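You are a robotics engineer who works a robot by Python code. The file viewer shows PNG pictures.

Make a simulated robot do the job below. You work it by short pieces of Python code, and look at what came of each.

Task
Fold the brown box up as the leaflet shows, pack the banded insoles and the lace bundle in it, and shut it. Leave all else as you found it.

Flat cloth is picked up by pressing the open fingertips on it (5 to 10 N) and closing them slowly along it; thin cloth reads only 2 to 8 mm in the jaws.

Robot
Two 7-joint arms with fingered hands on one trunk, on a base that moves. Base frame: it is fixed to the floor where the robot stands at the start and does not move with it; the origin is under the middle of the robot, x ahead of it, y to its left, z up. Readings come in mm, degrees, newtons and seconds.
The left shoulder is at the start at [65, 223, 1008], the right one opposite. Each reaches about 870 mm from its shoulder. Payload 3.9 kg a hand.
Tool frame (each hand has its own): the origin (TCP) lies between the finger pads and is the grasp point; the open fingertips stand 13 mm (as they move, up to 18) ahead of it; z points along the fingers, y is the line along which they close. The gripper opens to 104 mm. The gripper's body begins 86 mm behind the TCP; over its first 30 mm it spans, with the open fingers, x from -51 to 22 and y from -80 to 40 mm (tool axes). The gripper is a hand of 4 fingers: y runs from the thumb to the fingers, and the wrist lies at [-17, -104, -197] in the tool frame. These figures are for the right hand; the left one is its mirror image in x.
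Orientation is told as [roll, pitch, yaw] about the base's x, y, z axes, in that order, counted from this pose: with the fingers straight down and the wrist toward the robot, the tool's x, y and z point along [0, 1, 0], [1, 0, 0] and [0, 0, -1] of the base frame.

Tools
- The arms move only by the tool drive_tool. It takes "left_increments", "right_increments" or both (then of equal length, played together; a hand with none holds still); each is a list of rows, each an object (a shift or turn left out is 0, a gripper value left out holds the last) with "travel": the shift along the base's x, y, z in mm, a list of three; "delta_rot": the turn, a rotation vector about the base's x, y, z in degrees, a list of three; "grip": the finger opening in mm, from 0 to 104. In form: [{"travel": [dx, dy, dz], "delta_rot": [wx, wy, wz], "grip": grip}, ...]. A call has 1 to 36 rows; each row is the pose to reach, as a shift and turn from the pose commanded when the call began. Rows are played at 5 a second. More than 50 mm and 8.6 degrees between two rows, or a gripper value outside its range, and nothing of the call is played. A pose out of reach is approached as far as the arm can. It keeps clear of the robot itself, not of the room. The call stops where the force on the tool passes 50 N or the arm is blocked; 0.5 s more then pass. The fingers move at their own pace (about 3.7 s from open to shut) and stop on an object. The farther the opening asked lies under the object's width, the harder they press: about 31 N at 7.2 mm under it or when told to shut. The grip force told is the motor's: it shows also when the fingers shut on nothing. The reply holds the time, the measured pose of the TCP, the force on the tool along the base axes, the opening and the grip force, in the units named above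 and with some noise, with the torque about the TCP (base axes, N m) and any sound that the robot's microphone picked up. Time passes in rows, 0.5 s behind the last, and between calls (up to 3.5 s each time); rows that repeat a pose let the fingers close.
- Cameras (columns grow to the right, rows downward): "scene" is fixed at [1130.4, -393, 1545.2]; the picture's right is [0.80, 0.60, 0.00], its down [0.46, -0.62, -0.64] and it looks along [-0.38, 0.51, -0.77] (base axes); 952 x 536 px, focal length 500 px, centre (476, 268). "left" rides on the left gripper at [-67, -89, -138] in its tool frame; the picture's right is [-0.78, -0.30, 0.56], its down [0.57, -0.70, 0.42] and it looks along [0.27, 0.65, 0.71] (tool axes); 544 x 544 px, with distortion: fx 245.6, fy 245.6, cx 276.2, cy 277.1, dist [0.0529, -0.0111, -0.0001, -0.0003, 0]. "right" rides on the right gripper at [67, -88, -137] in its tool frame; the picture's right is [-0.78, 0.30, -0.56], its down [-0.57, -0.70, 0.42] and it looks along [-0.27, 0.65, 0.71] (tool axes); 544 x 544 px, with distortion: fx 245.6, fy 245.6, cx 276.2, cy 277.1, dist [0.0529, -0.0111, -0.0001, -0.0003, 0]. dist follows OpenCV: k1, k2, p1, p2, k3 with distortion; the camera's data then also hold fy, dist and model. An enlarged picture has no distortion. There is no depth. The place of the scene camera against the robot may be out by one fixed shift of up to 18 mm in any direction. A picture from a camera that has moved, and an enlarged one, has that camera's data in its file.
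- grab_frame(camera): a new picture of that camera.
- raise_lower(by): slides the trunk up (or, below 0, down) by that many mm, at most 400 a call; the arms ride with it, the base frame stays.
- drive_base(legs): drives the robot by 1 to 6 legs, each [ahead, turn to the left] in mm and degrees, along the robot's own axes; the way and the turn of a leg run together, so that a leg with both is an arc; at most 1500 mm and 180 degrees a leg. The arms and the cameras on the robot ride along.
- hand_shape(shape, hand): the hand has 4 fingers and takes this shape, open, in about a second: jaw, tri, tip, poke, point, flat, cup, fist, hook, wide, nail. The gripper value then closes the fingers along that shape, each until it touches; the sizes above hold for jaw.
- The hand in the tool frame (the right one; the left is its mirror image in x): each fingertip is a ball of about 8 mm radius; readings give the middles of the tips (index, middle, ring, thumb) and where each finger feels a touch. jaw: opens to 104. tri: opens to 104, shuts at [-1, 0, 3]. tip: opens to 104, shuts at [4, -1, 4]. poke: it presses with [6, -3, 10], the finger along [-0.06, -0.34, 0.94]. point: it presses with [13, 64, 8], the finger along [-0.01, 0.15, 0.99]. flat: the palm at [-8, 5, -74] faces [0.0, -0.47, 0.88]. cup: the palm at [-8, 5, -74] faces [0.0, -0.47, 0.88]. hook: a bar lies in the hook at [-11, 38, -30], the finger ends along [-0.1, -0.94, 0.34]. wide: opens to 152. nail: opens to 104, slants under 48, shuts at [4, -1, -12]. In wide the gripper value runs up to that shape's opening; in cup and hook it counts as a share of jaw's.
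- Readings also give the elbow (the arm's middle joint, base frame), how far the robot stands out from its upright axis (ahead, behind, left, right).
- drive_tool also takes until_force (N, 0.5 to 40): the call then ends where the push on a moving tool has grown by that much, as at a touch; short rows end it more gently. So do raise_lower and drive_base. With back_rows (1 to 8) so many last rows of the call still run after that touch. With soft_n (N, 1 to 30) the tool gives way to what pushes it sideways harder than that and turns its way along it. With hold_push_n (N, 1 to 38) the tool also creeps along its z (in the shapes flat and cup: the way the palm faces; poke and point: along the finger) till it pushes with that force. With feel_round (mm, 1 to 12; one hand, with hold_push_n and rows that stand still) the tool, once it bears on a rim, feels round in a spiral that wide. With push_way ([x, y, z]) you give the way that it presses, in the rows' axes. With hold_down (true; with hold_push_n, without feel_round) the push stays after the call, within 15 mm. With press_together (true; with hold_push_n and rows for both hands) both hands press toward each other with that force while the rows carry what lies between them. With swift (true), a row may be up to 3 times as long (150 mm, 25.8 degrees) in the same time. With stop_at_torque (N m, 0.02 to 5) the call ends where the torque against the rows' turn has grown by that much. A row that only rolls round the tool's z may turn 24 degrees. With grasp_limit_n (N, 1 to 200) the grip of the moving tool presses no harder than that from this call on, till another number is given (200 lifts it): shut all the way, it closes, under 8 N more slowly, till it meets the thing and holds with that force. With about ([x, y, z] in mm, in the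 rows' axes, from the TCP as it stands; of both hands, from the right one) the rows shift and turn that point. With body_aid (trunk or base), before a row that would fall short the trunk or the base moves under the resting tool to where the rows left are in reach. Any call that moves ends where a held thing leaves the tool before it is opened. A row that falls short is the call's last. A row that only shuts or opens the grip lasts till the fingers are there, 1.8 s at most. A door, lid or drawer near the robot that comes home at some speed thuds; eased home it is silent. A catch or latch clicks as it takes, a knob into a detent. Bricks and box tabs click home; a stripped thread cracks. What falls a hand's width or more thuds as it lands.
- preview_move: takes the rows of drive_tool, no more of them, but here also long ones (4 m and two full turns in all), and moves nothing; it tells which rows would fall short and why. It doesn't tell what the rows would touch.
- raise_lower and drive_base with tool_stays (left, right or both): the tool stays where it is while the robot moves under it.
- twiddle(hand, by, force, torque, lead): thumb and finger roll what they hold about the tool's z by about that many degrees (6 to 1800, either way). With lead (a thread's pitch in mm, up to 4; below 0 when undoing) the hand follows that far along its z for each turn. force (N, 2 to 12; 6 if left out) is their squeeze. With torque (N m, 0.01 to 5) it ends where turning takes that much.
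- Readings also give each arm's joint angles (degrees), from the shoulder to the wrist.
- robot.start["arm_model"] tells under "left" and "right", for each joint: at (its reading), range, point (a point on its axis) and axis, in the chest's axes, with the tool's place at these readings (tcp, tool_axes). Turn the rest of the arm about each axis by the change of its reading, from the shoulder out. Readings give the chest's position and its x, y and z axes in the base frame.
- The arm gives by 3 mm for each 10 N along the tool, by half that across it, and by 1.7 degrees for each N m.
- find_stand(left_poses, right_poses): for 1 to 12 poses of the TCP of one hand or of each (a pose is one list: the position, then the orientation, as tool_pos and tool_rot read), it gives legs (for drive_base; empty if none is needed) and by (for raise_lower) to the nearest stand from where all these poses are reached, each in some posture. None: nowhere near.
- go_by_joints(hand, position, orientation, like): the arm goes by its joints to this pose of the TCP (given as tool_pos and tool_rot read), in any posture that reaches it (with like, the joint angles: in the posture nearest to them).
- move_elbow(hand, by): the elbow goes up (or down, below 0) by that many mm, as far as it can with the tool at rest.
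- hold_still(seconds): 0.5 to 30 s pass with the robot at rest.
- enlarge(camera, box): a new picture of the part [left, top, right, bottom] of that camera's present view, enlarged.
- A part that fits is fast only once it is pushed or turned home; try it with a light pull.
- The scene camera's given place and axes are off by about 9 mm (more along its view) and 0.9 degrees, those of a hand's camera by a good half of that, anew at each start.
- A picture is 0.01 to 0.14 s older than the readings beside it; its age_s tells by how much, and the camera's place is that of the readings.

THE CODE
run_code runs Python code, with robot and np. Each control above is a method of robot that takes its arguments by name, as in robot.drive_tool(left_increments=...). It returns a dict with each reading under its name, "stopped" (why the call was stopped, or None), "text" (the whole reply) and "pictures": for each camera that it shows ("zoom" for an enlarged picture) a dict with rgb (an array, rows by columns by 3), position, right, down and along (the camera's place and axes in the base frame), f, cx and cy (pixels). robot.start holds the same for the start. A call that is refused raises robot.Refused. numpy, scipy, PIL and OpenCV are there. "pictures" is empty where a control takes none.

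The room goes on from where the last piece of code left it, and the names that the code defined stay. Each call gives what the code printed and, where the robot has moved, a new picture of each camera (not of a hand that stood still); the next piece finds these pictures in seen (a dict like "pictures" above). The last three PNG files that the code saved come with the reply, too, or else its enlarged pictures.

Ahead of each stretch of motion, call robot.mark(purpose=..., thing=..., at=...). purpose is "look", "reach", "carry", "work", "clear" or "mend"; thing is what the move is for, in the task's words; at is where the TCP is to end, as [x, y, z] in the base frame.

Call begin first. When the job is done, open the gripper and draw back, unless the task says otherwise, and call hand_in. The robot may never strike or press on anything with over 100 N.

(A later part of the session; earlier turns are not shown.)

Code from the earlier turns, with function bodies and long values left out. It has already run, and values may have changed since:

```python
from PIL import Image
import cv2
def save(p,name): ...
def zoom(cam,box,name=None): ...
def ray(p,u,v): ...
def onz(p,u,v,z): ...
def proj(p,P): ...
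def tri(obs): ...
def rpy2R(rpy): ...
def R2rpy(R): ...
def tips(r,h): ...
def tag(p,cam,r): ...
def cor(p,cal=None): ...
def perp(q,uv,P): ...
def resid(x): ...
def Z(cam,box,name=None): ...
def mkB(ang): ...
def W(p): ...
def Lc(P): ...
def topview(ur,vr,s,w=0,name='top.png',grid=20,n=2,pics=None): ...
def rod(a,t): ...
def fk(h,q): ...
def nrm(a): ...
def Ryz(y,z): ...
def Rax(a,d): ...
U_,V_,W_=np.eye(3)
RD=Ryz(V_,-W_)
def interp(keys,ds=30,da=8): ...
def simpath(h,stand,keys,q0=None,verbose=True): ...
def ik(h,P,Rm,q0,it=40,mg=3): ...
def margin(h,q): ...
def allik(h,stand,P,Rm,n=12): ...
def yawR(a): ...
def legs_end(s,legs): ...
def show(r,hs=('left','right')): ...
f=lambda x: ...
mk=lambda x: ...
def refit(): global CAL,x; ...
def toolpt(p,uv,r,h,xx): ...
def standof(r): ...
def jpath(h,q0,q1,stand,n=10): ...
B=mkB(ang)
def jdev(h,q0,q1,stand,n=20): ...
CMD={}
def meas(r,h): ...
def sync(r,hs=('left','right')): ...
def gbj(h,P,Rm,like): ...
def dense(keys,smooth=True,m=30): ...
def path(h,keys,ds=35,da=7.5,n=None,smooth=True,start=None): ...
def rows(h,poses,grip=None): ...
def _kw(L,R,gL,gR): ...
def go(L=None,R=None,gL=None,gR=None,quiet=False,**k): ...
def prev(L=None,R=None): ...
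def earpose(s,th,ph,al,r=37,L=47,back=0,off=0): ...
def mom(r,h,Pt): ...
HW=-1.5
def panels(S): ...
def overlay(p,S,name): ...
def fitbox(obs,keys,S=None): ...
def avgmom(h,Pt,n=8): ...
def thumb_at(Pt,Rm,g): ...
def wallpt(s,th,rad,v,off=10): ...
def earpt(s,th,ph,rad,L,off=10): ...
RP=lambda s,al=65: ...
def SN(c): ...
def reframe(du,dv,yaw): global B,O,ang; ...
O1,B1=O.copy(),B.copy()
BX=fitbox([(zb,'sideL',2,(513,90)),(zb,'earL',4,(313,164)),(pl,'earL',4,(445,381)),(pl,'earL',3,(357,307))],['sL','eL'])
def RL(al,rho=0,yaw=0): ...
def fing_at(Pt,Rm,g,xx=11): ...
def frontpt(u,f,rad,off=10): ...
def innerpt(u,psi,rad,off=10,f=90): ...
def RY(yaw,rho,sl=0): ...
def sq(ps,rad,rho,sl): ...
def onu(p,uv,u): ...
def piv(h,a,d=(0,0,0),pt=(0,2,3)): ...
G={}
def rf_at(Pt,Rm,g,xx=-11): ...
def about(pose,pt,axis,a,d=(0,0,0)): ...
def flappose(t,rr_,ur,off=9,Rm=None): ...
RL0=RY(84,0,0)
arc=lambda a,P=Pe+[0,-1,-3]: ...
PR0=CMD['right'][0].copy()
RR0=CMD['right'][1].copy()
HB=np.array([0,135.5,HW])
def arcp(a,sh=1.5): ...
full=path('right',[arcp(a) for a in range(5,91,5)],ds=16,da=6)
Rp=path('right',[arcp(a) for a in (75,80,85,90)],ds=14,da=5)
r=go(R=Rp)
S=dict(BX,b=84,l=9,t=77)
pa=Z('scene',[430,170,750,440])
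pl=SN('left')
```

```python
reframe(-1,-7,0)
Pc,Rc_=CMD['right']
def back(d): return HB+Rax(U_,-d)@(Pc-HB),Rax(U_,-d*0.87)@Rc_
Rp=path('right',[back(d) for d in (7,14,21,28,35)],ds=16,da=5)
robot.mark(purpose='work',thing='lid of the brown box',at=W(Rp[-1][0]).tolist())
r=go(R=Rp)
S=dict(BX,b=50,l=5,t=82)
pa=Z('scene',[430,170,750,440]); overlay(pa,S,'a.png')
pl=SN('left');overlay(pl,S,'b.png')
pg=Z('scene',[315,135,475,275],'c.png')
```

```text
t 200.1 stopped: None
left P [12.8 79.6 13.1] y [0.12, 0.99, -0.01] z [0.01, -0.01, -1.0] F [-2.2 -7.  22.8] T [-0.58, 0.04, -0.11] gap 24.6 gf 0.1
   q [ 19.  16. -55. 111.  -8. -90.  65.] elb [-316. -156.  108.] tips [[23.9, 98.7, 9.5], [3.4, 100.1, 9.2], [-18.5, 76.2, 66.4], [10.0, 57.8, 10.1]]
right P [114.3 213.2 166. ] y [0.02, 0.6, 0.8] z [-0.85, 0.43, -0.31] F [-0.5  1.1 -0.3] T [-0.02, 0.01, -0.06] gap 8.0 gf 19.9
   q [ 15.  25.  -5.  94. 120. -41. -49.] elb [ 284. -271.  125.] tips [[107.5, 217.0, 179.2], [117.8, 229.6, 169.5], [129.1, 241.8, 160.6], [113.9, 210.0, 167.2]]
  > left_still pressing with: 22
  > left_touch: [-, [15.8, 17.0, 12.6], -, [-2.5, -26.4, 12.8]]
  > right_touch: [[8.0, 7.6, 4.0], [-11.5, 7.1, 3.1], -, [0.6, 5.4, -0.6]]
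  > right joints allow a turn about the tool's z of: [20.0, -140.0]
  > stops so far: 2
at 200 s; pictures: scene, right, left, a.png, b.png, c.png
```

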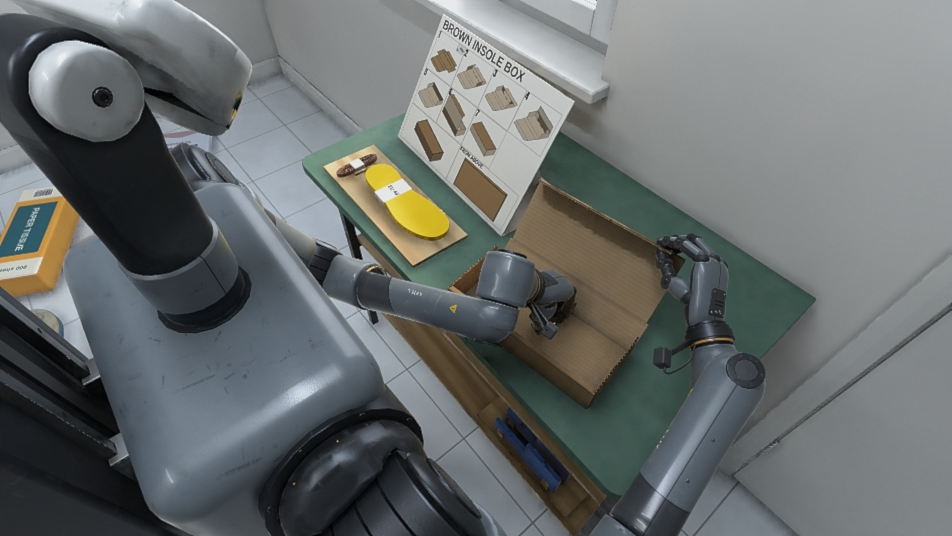

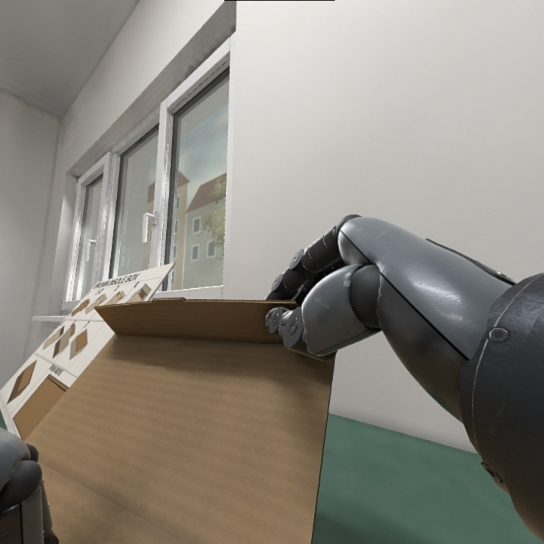

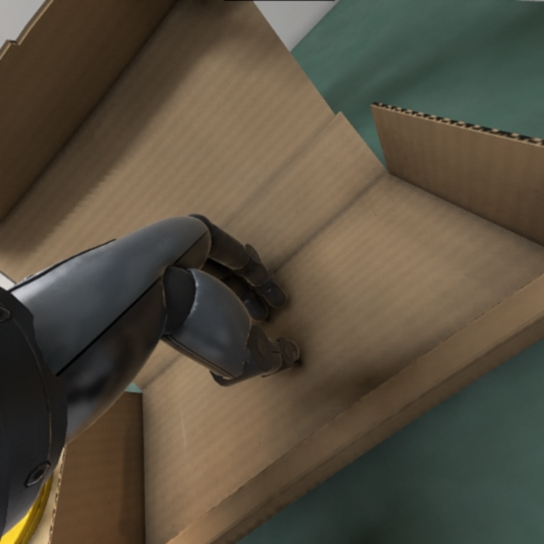

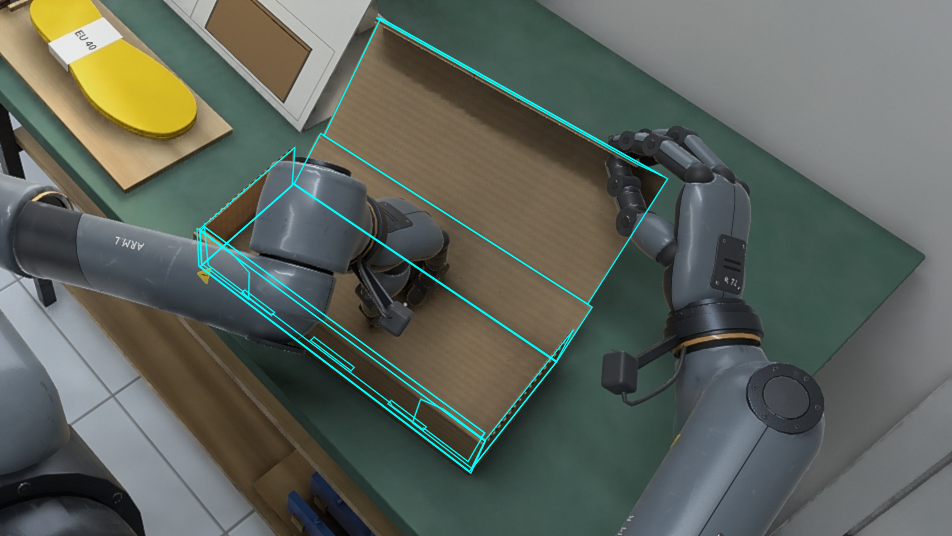

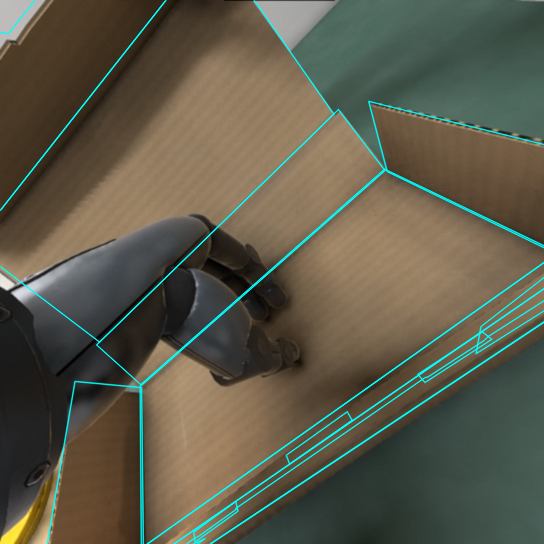

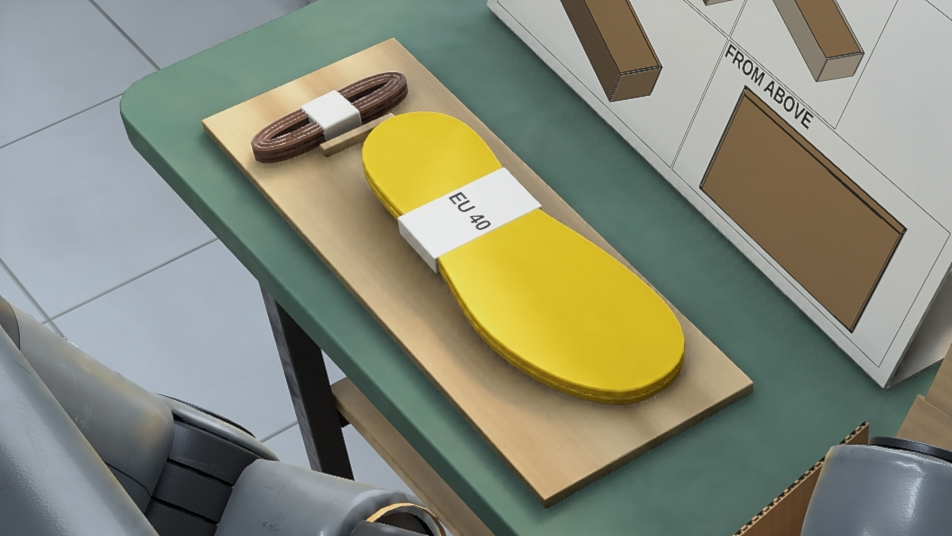

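```python
BX.update(b=50,l=5,t=82)
T1=lambda P:(np.array(P)-O1)@B1
for k,v in G.items(): print(k,np.round(T1(v),1),np.round(Lc(v),1),np.round(proj(cor(pg),v)[0]))
print('box yaw in table',np.degrees(np.arctan2((B[:,0]@B1)[1],(B[:,0]@B1)[0])), 'stand',standof(r))
_=topview((-660,-200),(20,280),2.2,w=23,name='a.png')
_=topview((-660,-500),(60,240),5,w=16,name='b.png')
pz=Z('scene',[330,140,390,190],'c.png')
```

```text
nl [-489.4   33.8   26.1] [-466.    89.7   26.1] [397. 218.]
nr [-450.8   32.3   22.6] [-428.1   82.3   22.6] [433. 260.]
fr [-448.3  104.    24.1] [-414.6  152.7   24.1] [541. 206.]
fl [-487.2  105.4   26.7] [-452.8  160.    26.7] [504. 167.]
nrb [-451.2   31.8   11.6] [-428.5   81.8   11.6] [435. 274.]
lnl [-618.9   45.9   18.6] [-592.1  121.6   18.6] [302. 105.]
lnr [-591.6   45.2   16.8] [-565.2  116.7   16.8] [325. 131.]
lfr [-591.3   69.7   18.8] [-561.2  140.8   18.8] [359. 112.]
lfl [-619.6   69.3   17.8] [-589.2  144.8   17.8] [335.  90.]
board [-282.3  -11.3    3.4] [-268.3   13.3    3.4] [545. 501.]
box yaw in table 8.848126046899473 stand (np.float64(-80.76344235018497), np.float64(-395.3467728271681), np.float64(370.5), np.float64(80.27827270084619))
at 200 s; pictures: a.png, b.png, c.png
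```

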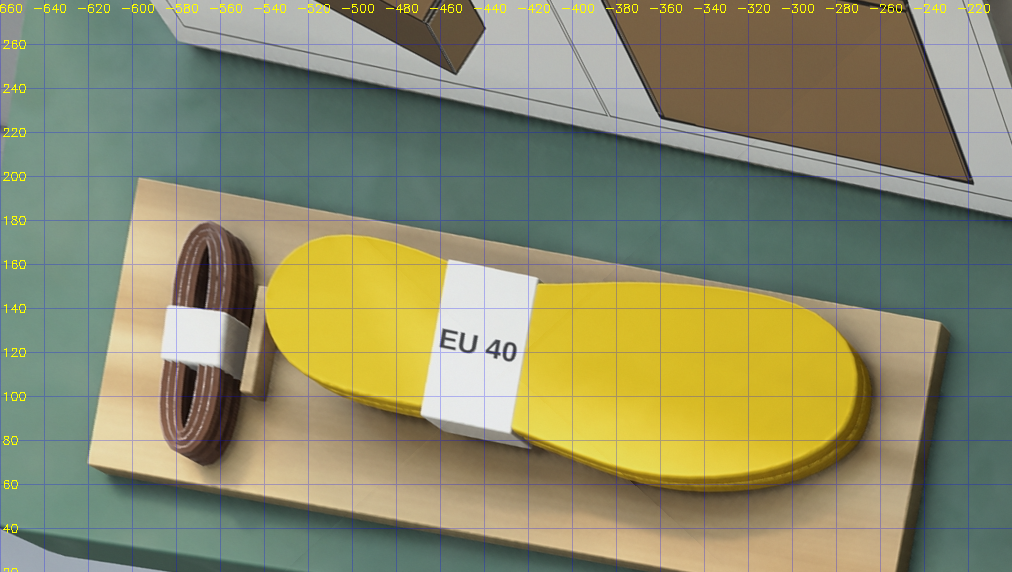

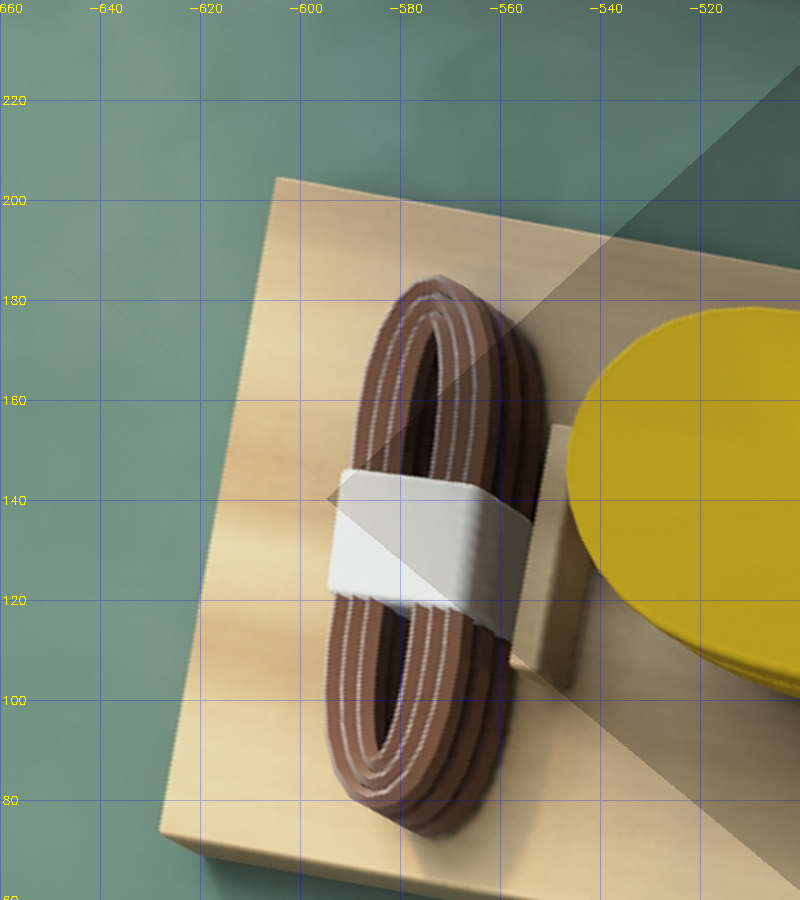

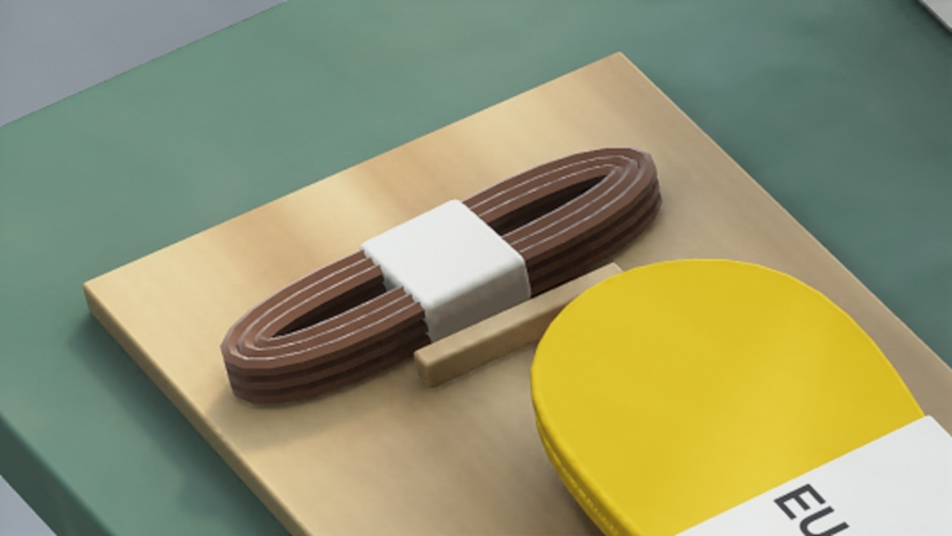

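```python
bc=np.mean([Lc(G[k]) for k in('nl','nr','fr','fl')],0);print(bc)
yi=-10.8;RI=RY(90+yi,0,0);eu=Rax(W_,yi)@U_
Pg=bc+6*eu;Pg[2]=22.5
Pm,Rm_=meas(r,'left');CMD['left']=(Pm+[0,0,-6],RL0)
Lp=path('left',[(np.array([8,78,75.]),RL0),(np.array([-60,80,112.]),RL0),(np.array([-330,108,112.]),RI),(Pg+[0,0,52],RI)],ds=38,da=6)
print(len(Lp),[np.round(p[0]).tolist() for p in Lp]);prev(L=Lp)
lc=np.mean([Lc(G[k]) for k in('lnl','lnr','lfr','lfl')],0);print(lc)
q=simpath('left',standof(r),[(Pg+[0,0,52],RI),(Pg,RI),(np.array([-30,76,100.]),RD),(np.array([-30,76,12.]),RD),(np.array([-30,76,100.]),RD),(lc+[0,0,60],RY(-8,0,0)),(lc,RY(-8,0,0)),(np.array([-30,76,100.]),RD),(np.array([-110,-30,60.]),Rax(U_,18)@RD)],q0=r['left_joint angles'])
```

```text
[-440.4  121.2   24.9]
16 [[13.0, 79.0, 25.0], [10.0, 78.0, 60.0], [-4.0, 78.0, 91.0], [-36.0, 79.0, 107.0], [-71.0, 80.0, 112.0], [-106.0, 83.0, 112.0], [-142.0, 86.0, 112.0], [-177.0, 90.0, 112.0], [-212.0, 94.0, 112.0], [-248.0, 98.0, 112.0], [-283.0, 103.0, 112.0], [-318.0, 107.0, 112.0], [-353.0, 111.0, 109.0], [-387.0, 114.0, 98.0], [-419.0, 118.0, 82.0], [-434.0, 120.0, 74.0]]
every row is in reach
left fingertips at the last pose, as now bent (base frame): [[540.0, 174.0, 829.0], [521.0, 179.0, 827.0], [495.0, 159.0, 885.0], [519.0, 136.0, 828.0]]
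[-576.9  131.    18. ]
l [-434.  120.   74.] q [-21.  49.  16. 127.  47. -68.  12.] err 0 0 max 0 elb [-519. -319.  195.] wr [-471.   21.  271.]
l [-434.  120.   22.] q [-22.  46.  11. 122.  42. -62.  10.] err 0 0 max 0 elb [-506. -327.  181.] wr [-471.   21.  219.]
l [-30.  76. 100.] q [   9.   -5.  -40.  118.  -27. -101.   41.] err 0 0 max 0 elb [-234. -232.   90.] wr [-47. -28. 297.]
l [-30.  76.  12.] q [  2.   2. -43. 111. -26. -88.  49.] err 0 0 max 0 elb [-271. -258.   82.] wr [-47. -28. 209.]
l [-30.  76. 100.] q [   8.   -5.  -40.  118.  -28. -101.   41.] err 0 0 max 0 elb [-232. -234.   90.] wr [-47. -28. 297.]
l [-577.  131.   78.] q [  20.   79.  -16.   62.  116.  -99. -105.] err 0 0 max 0 elb [-547. -161.  326.] wr [-678.  162.  274.]
l [-577.  131.   18.] q [  23.   75.  -25.   56.  116.  -94. -111.] err 0 0 max 0 elb [-536. -147.  307.] wr [-678.  162.  214.]
l [-30.  76. 100.] q [  33.   30.  -57.  126.    8. -106.   79.] err 0 0 max 0 elb [-362.  -92.  164.] wr [-47. -28. 296.]
l [-110.  -30.   60.] q [-14.  32. -62. 138. -49. -84.  69.] err 0 0 max 0 elb [-427. -326.  117.] wr [-127. -190.  215.]
at 200 s; pictures: scene
```

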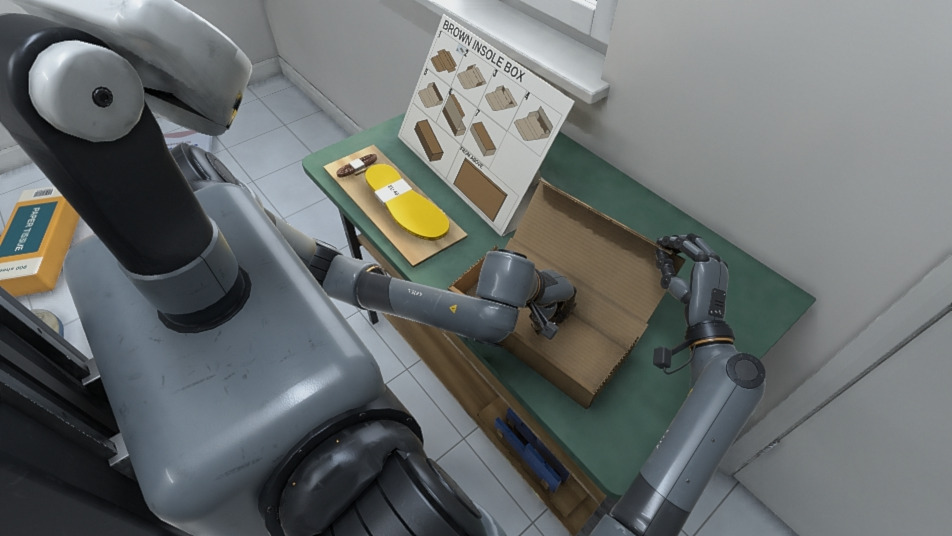

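```python
robot.mark(purpose='reach',thing='banded insoles',at=W(Pg).tolist())
r=go(L=Lp,gL=[24,30]+list(np.linspace(36,100,12)))
sync(r,('left',))
pa=Z('scene',[430,170,750,440]); overlay(pa,BX,'a.png')
def marks(p,pts,name):
    im=np.ascontiguousarray(p['rgb']).copy()
    for x in proj(cor(p),np.array(pts)): cv2.drawMarker(im,(int(round(x[0])),int(round(x[1]))),(255,0,0),cv2.MARKER_CROSS,9,1)
    Image.fromarray(im).save(name)
pl=Z('left',[120,230,420,530]);marks(pl,list(G.values()),'b.png')
```

```text
t 203.8 stopped: None
left P [-434.1  122.6   67.4] y [0.2, 0.98, 0.0] z [0.01, 0.0, -1.0] F [-0.2 -0.5 -0.5] T [0.01, -0.01, 0.0] gap 94.1 gf 0.0
   q [-18.  41.  17. 126.  44. -73.   6.] elb [-489. -312.  162.] tips [[-411.2, 176.2, 64.3], [-433.6, 181.4, 63.6], [-465.3, 121.1, 120.9], [-445.6, 65.6, 65.1]]
right P [116.2 216.1 165.2] y [0.02, 0.61, 0.79] z [-0.85, 0.43, -0.31] F [0.  0.6 0.7] T [-0.01, 0.04, -0.05] gap 7.0 gf 20.2
   q [ 15.  25.  -5.  94. 120. -41. -49.] elb [ 284. -271.  125.] tips [[108.5, 220.6, 178.9], [120.0, 232.1, 168.0], [131.5, 242.7, 157.5], [115.8, 212.9, 166.4]]
  > right_touch: [[8.8, 8.9, 3.1], [-9.5, 6.3, 2.9], [-29.0, 3.3, 1.3], [1.4, 5.6, 0.8]]
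  > left joints allow a turn about the tool's z of: [200.0, -230.0]
  > stops so far: 2
at 204 s; pictures: scene, left, a.png, b.png
```

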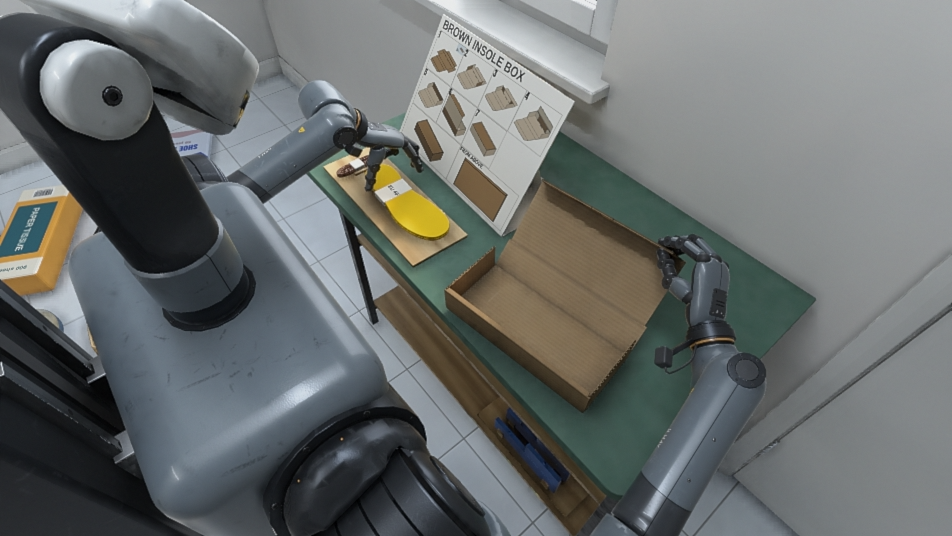

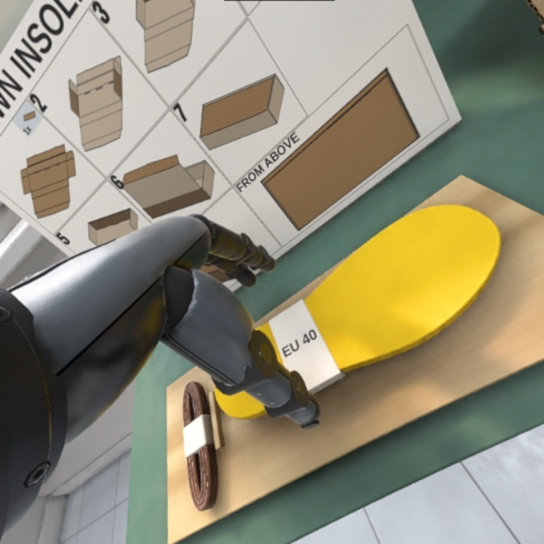

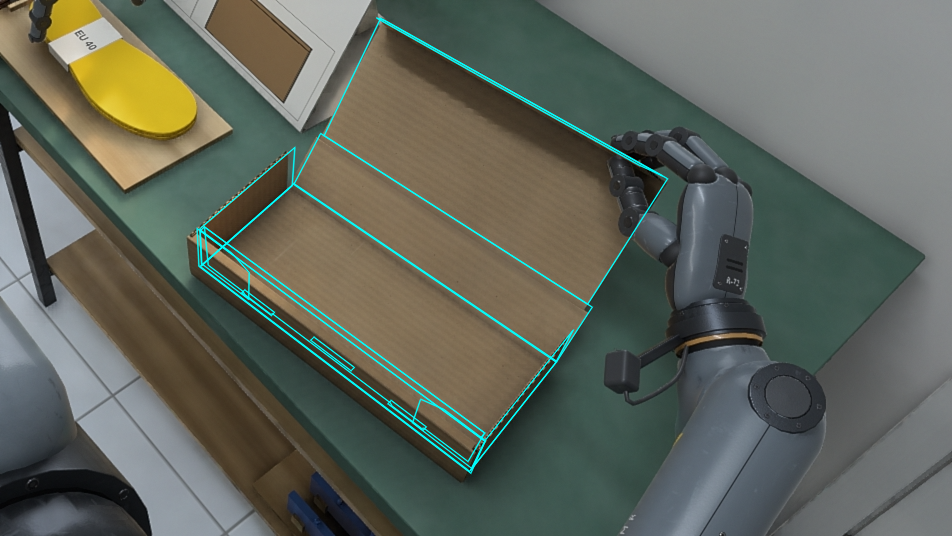

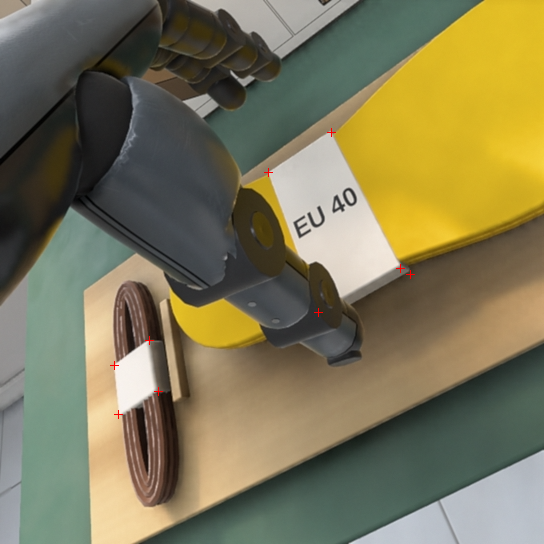

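```python
Lp=path('left',[(Pg,RI)],n=5)
r=go(L=Lp+[Lp[-1]],gL=[96,94,92,90,86,60],grasp_limit_n=15)
pa=Z('scene',[430,170,750,440]); overlay(pa,BX,'a.png')
pl=Z('left',[170,200,400,430],'b.png')
pg=Z('scene',[340,140,460,240],'c.png')
```

```text
t 206.6 stopped: None
left P [-435.8  119.2   23.5] y [0.19, 0.98, 0.0] z [0.01, -0.0, -1.0] F [-0.8  0.1  0.4] T [-0.02, -0.03, 0.01] gap 62.3 gf 13.1
   q [-20.  38.  14. 123.  40. -67.   4.] elb [-480. -326.  154.] tips [[-419.5, 155.8, 19.9], [-439.1, 161.0, 19.6], [-467.3, 118.2, 82.9], [-443.0, 80.1, 20.5]]
right P [116.3 216.1 165.1] y [0.02, 0.6, 0.8] z [-0.85, 0.43, -0.31] F [-0.8  0.5 -0.6] T [-0.02, 0.03, -0.05] gap 6.9 gf 20.1
   q [ 15.  25.  -5.  94. 120. -41. -49.] elb [ 284. -271.  125.] tips [[108.6, 220.5, 178.8], [120.1, 232.1, 167.9], [131.6, 242.8, 157.4], [115.9, 212.9, 166.3]]
  > left_touch: [[-12.5, 34.2, 4.9], [11.5, 34.2, 3.6], -, [-0.2, -34.0, 2.9]]
  > right_touch: [[9.5, 8.8, 3.1], [-10.2, 6.0, 2.8], [-29.0, 4.0, 1.2], [0.6, 5.4, -0.1]]
  > left joints allow a turn about the tool's z of: [200.0, -230.0]
  > stops so far: 2
at 207 s; pictures: scene, left, a.png, b.png, c.png
```

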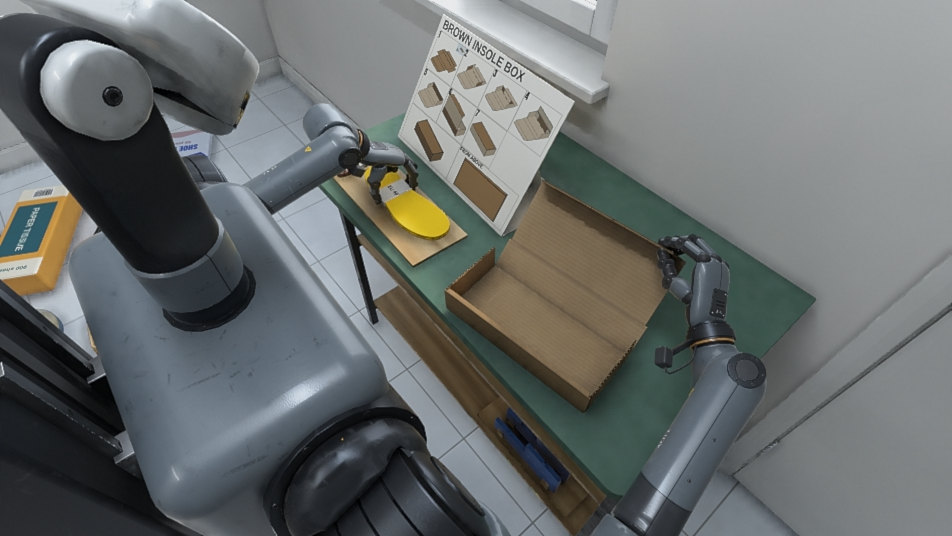

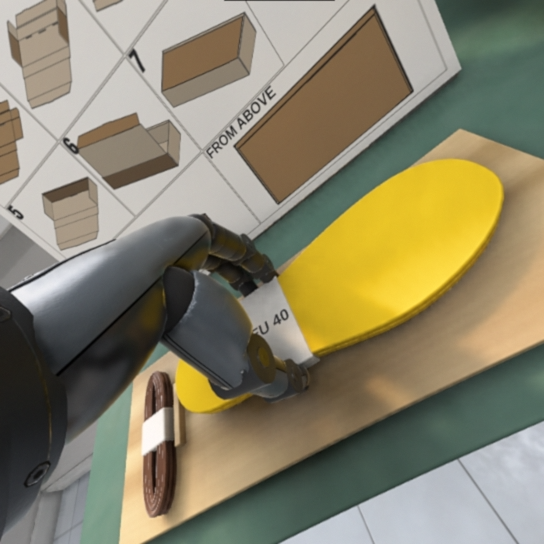

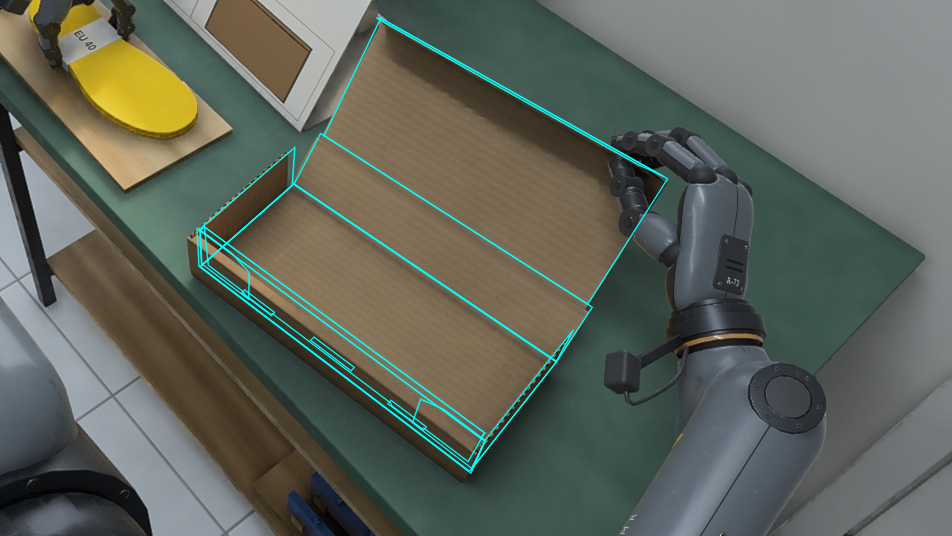

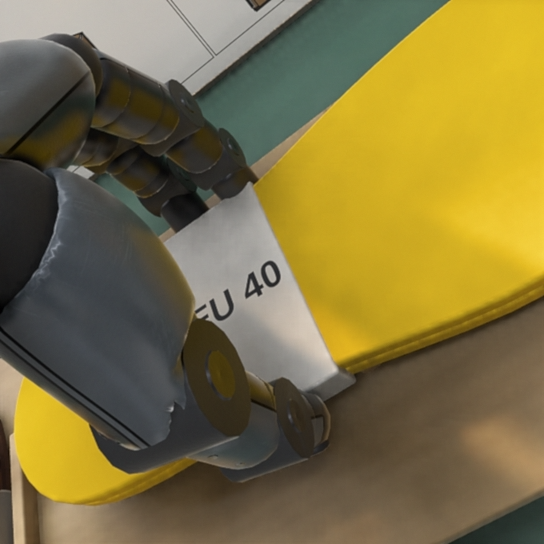

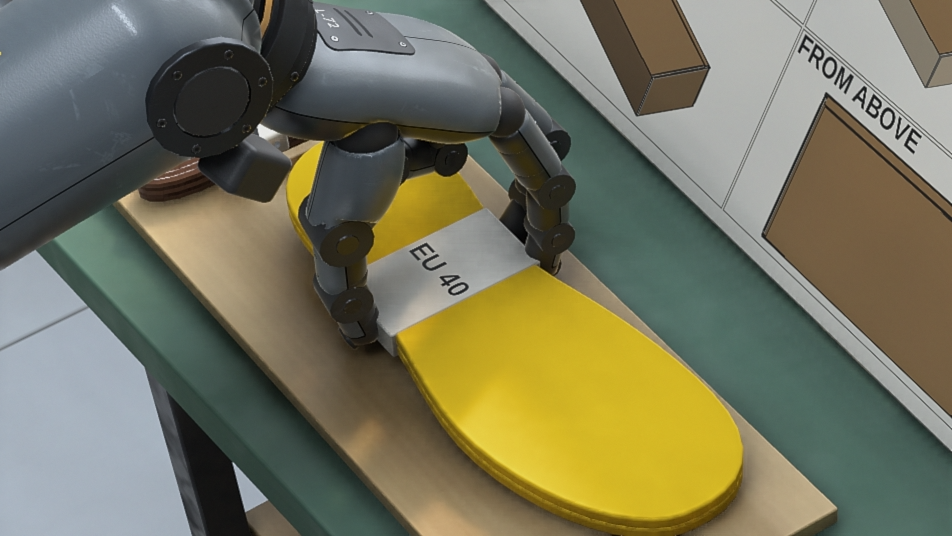

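```python
S=dict(BX,du=-1,dv=-11,b=44,l=8)
pa=Z('scene',[430,230,540,320]); overlay(pa,S,'a.png')
pb=Z('scene',[550,310,680,420]); overlay(pb,S,'b.png')
_=topview((-560,-240),(40,200),3,w=23,name='c.png')
```

```text
at 207 s; pictures: a.png, b.png, c.png
```

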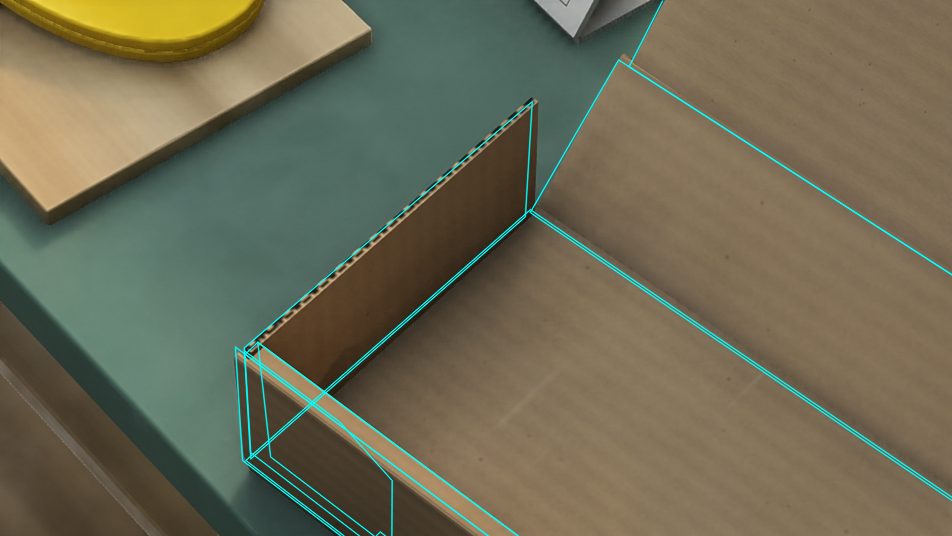

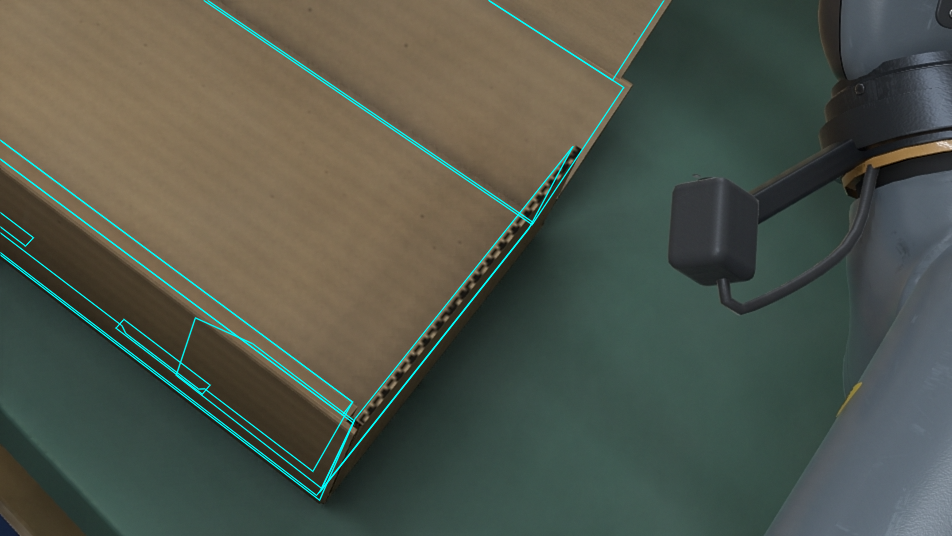

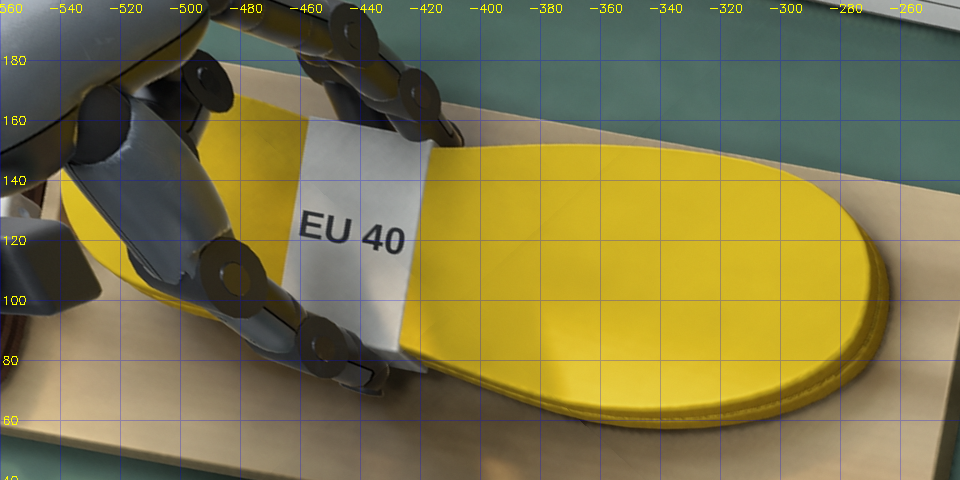

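```python
reframe(0.5,-12,-0.3);BX.update(b=44,l=8)
P0=CMD['left'][0]
Lp=path('left',[(P0+[2,-1,45],CMD['left'][1]),(P0+[55,-10,85],CMD['left'][1]),(np.array([-110,78,108.]),RD),(np.array([-30,73,88.]),RD)],ds=32,da=5)
print(len(Lp),[np.round(p[0]).tolist() for p in Lp]);prev(L=Lp)
robot.mark(purpose='carry',thing='banded insoles',at=W([-30,73,13]).tolist())
r=go(L=Lp)
pa=Z('scene',[430,170,750,440]); overlay(pa,BX,'a.png')
pl=SN('left');overlay(pl,BX,'b.png')
```

```text
16 [[-435.0, 130.0, 38.0], [-433.0, 129.0, 70.0], [-414.0, 125.0, 94.0], [-386.0, 121.0, 107.0], [-355.0, 115.0, 108.0], [-324.0, 110.0, 108.0], [-293.0, 104.0, 108.0], [-262.0, 99.0, 108.0], [-231.0, 94.0, 108.0], [-200.0, 89.0, 108.0], [-168.0, 84.0, 108.0], [-137.0, 81.0, 108.0], [-106.0, 78.0, 108.0], [-75.0, 75.0, 103.0], [-45.0, 74.0, 93.0], [-30.0, 73.0, 88.0]]
every row is in reach
left fingertips at the last pose, as now bent (base frame): [[937.0, 97.0, 848.0], [916.0, 100.0, 848.0], [893.0, 55.0, 911.0], [920.0, 19.0, 849.0]]
t 210.4 stopped: None
left P [-30.2  73.   87.7] y [0.0, 1.0, -0.0] z [-0.0, -0.0, -1.0] F [ 0.  -0.3  0.6] T [0.02, 0.03, 0.01] gap 62.7 gf 10.9
   q [  20.   18.  -52.  125.   -8. -107.   65.] elb [-328. -142.  111.] tips [[-21.0, 112.0, 84.0], [-41.2, 113.5, 83.8], [-60.1, 68.1, 153.0], [-30.1, 33.3, 84.8]]
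right P [114.7 228.7 165.1] y [0.01, 0.6, 0.8] z [-0.85, 0.42, -0.31] F [ 0.2  0.  -0.3] T [-0.05, 0.1, -0.05] gap 6.9 gf 19.6
   q [ 15.  25.  -5.  94. 120. -41. -49.] elb [ 285. -257.  125.] tips [[107.0, 233.1, 178.8], [117.4, 245.3, 168.0], [129.9, 255.5, 157.4], [114.3, 225.5, 166.3]]
  > left_touch: [[-12.1, 33.2, 3.7], [11.8, 34.6, 3.9], -, [0.9, -34.1, 2.8]]
  > right_touch: [[8.9, 8.9, 3.3], [-9.8, 5.8, 3.4], [-28.7, 3.0, 1.2], [0.8, 5.2, 0.2]]
  > left joints allow a turn about the tool's z of: [270.0, -20.0]
  > stops so far: 2
at 210 s; pictures: scene, left, a.png, b.png
```

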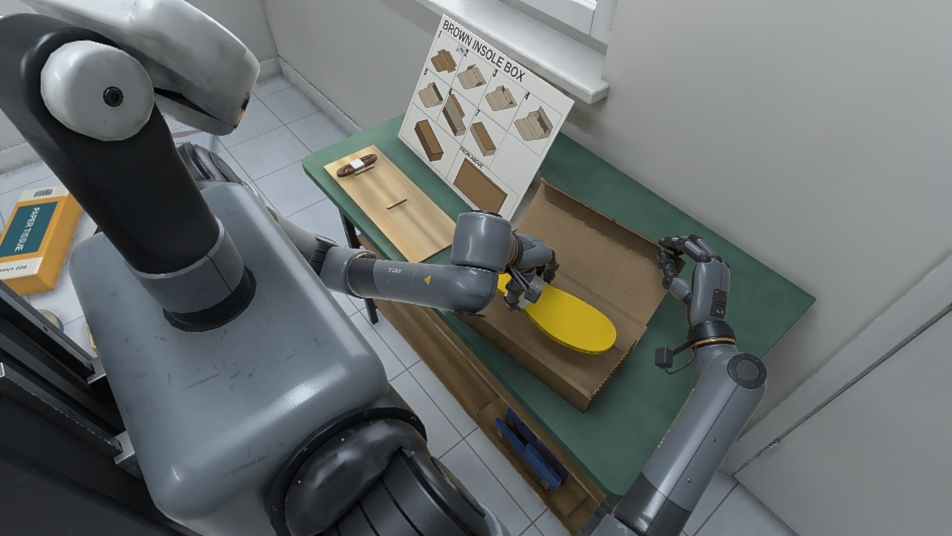

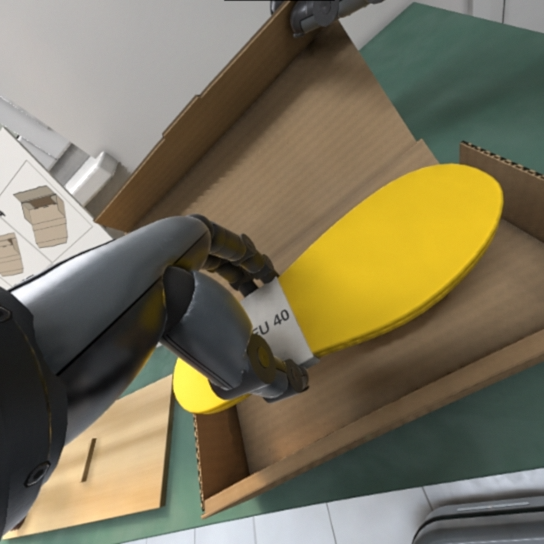

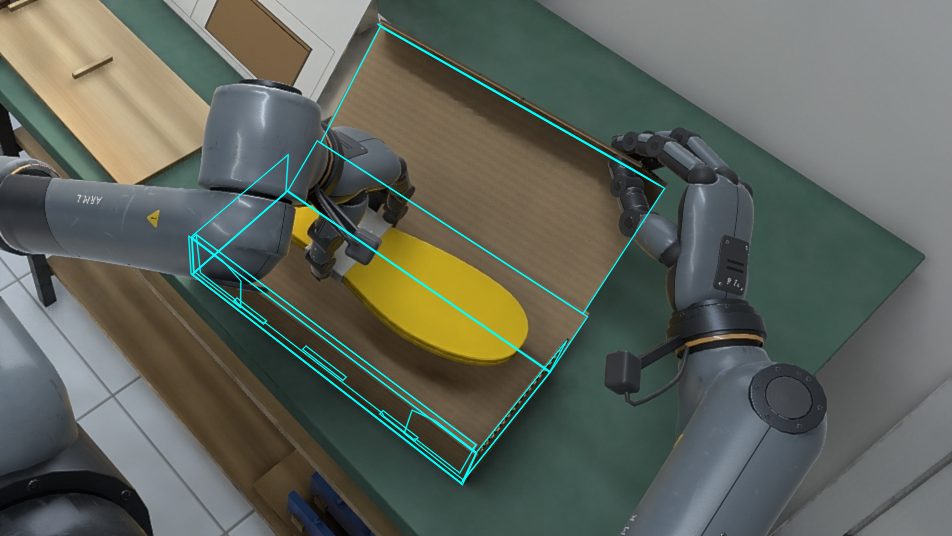

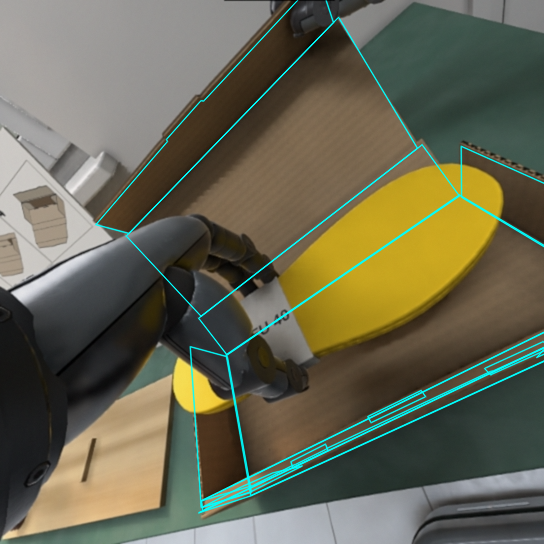

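```python
Lp=[(np.array([-30,73,w_]),RD) for w_ in (78,60,42,28,19,14.5,13)]
r=go(L=Lp)
pa=Z('scene',[430,170,750,440],'a.png')
_=topview((-660,-500),(70,230),5,w=10,name='b.png')
pz=Z('scene',[330,140,390,190],'c.png')
```

```text
t 212.3 stopped: None
left P [-30.3  74.1  14.8] y [0.0, 1.0, 0.0] z [0.0, -0.0, -1.0] F [ 0.9 -0.7  0.5] T [0.05, -0.06, -0.04] gap 62.7 gf 11.5
   q [ 14.  21. -56. 118. -11. -95.  69.] elb [-347. -170.  105.] tips [[-21.1, 113.1, 11.2], [-41.3, 114.6, 11.0], [-60.4, 69.1, 80.0], [-30.2, 34.4, 11.8]]
right P [114.5 228.5 164.8] y [0.01, 0.61, 0.79] z [-0.85, 0.42, -0.31] F [-0.3  0.4 -0.2] T [-0.03, 0.04, -0.04] gap 7.0 gf 20.0
   q [ 15.  25.  -5.  94. 120. -41. -49.] elb [ 287. -259.  125.] tips [[107.2, 232.6, 178.3], [118.0, 244.6, 168.2], [129.8, 253.4, 155.7], [113.4, 226.4, 164.9]]
  > left_touch: [[-11.9, 33.0, 3.8], [11.8, 35.1, 5.5], -, [-0.4, -33.9, 3.1]]
  > right_touch: [[8.9, 9.1, 2.4], [-10.5, 5.7, 3.3], [-29.9, 3.1, 0.5], [0.5, 4.8, 0.0]]
  > left joints allow a turn about the tool's z of: [270.0, -40.0]
  > stops so far: 2
at 212 s; pictures: scene, left, a.png, b.png, c.png
```

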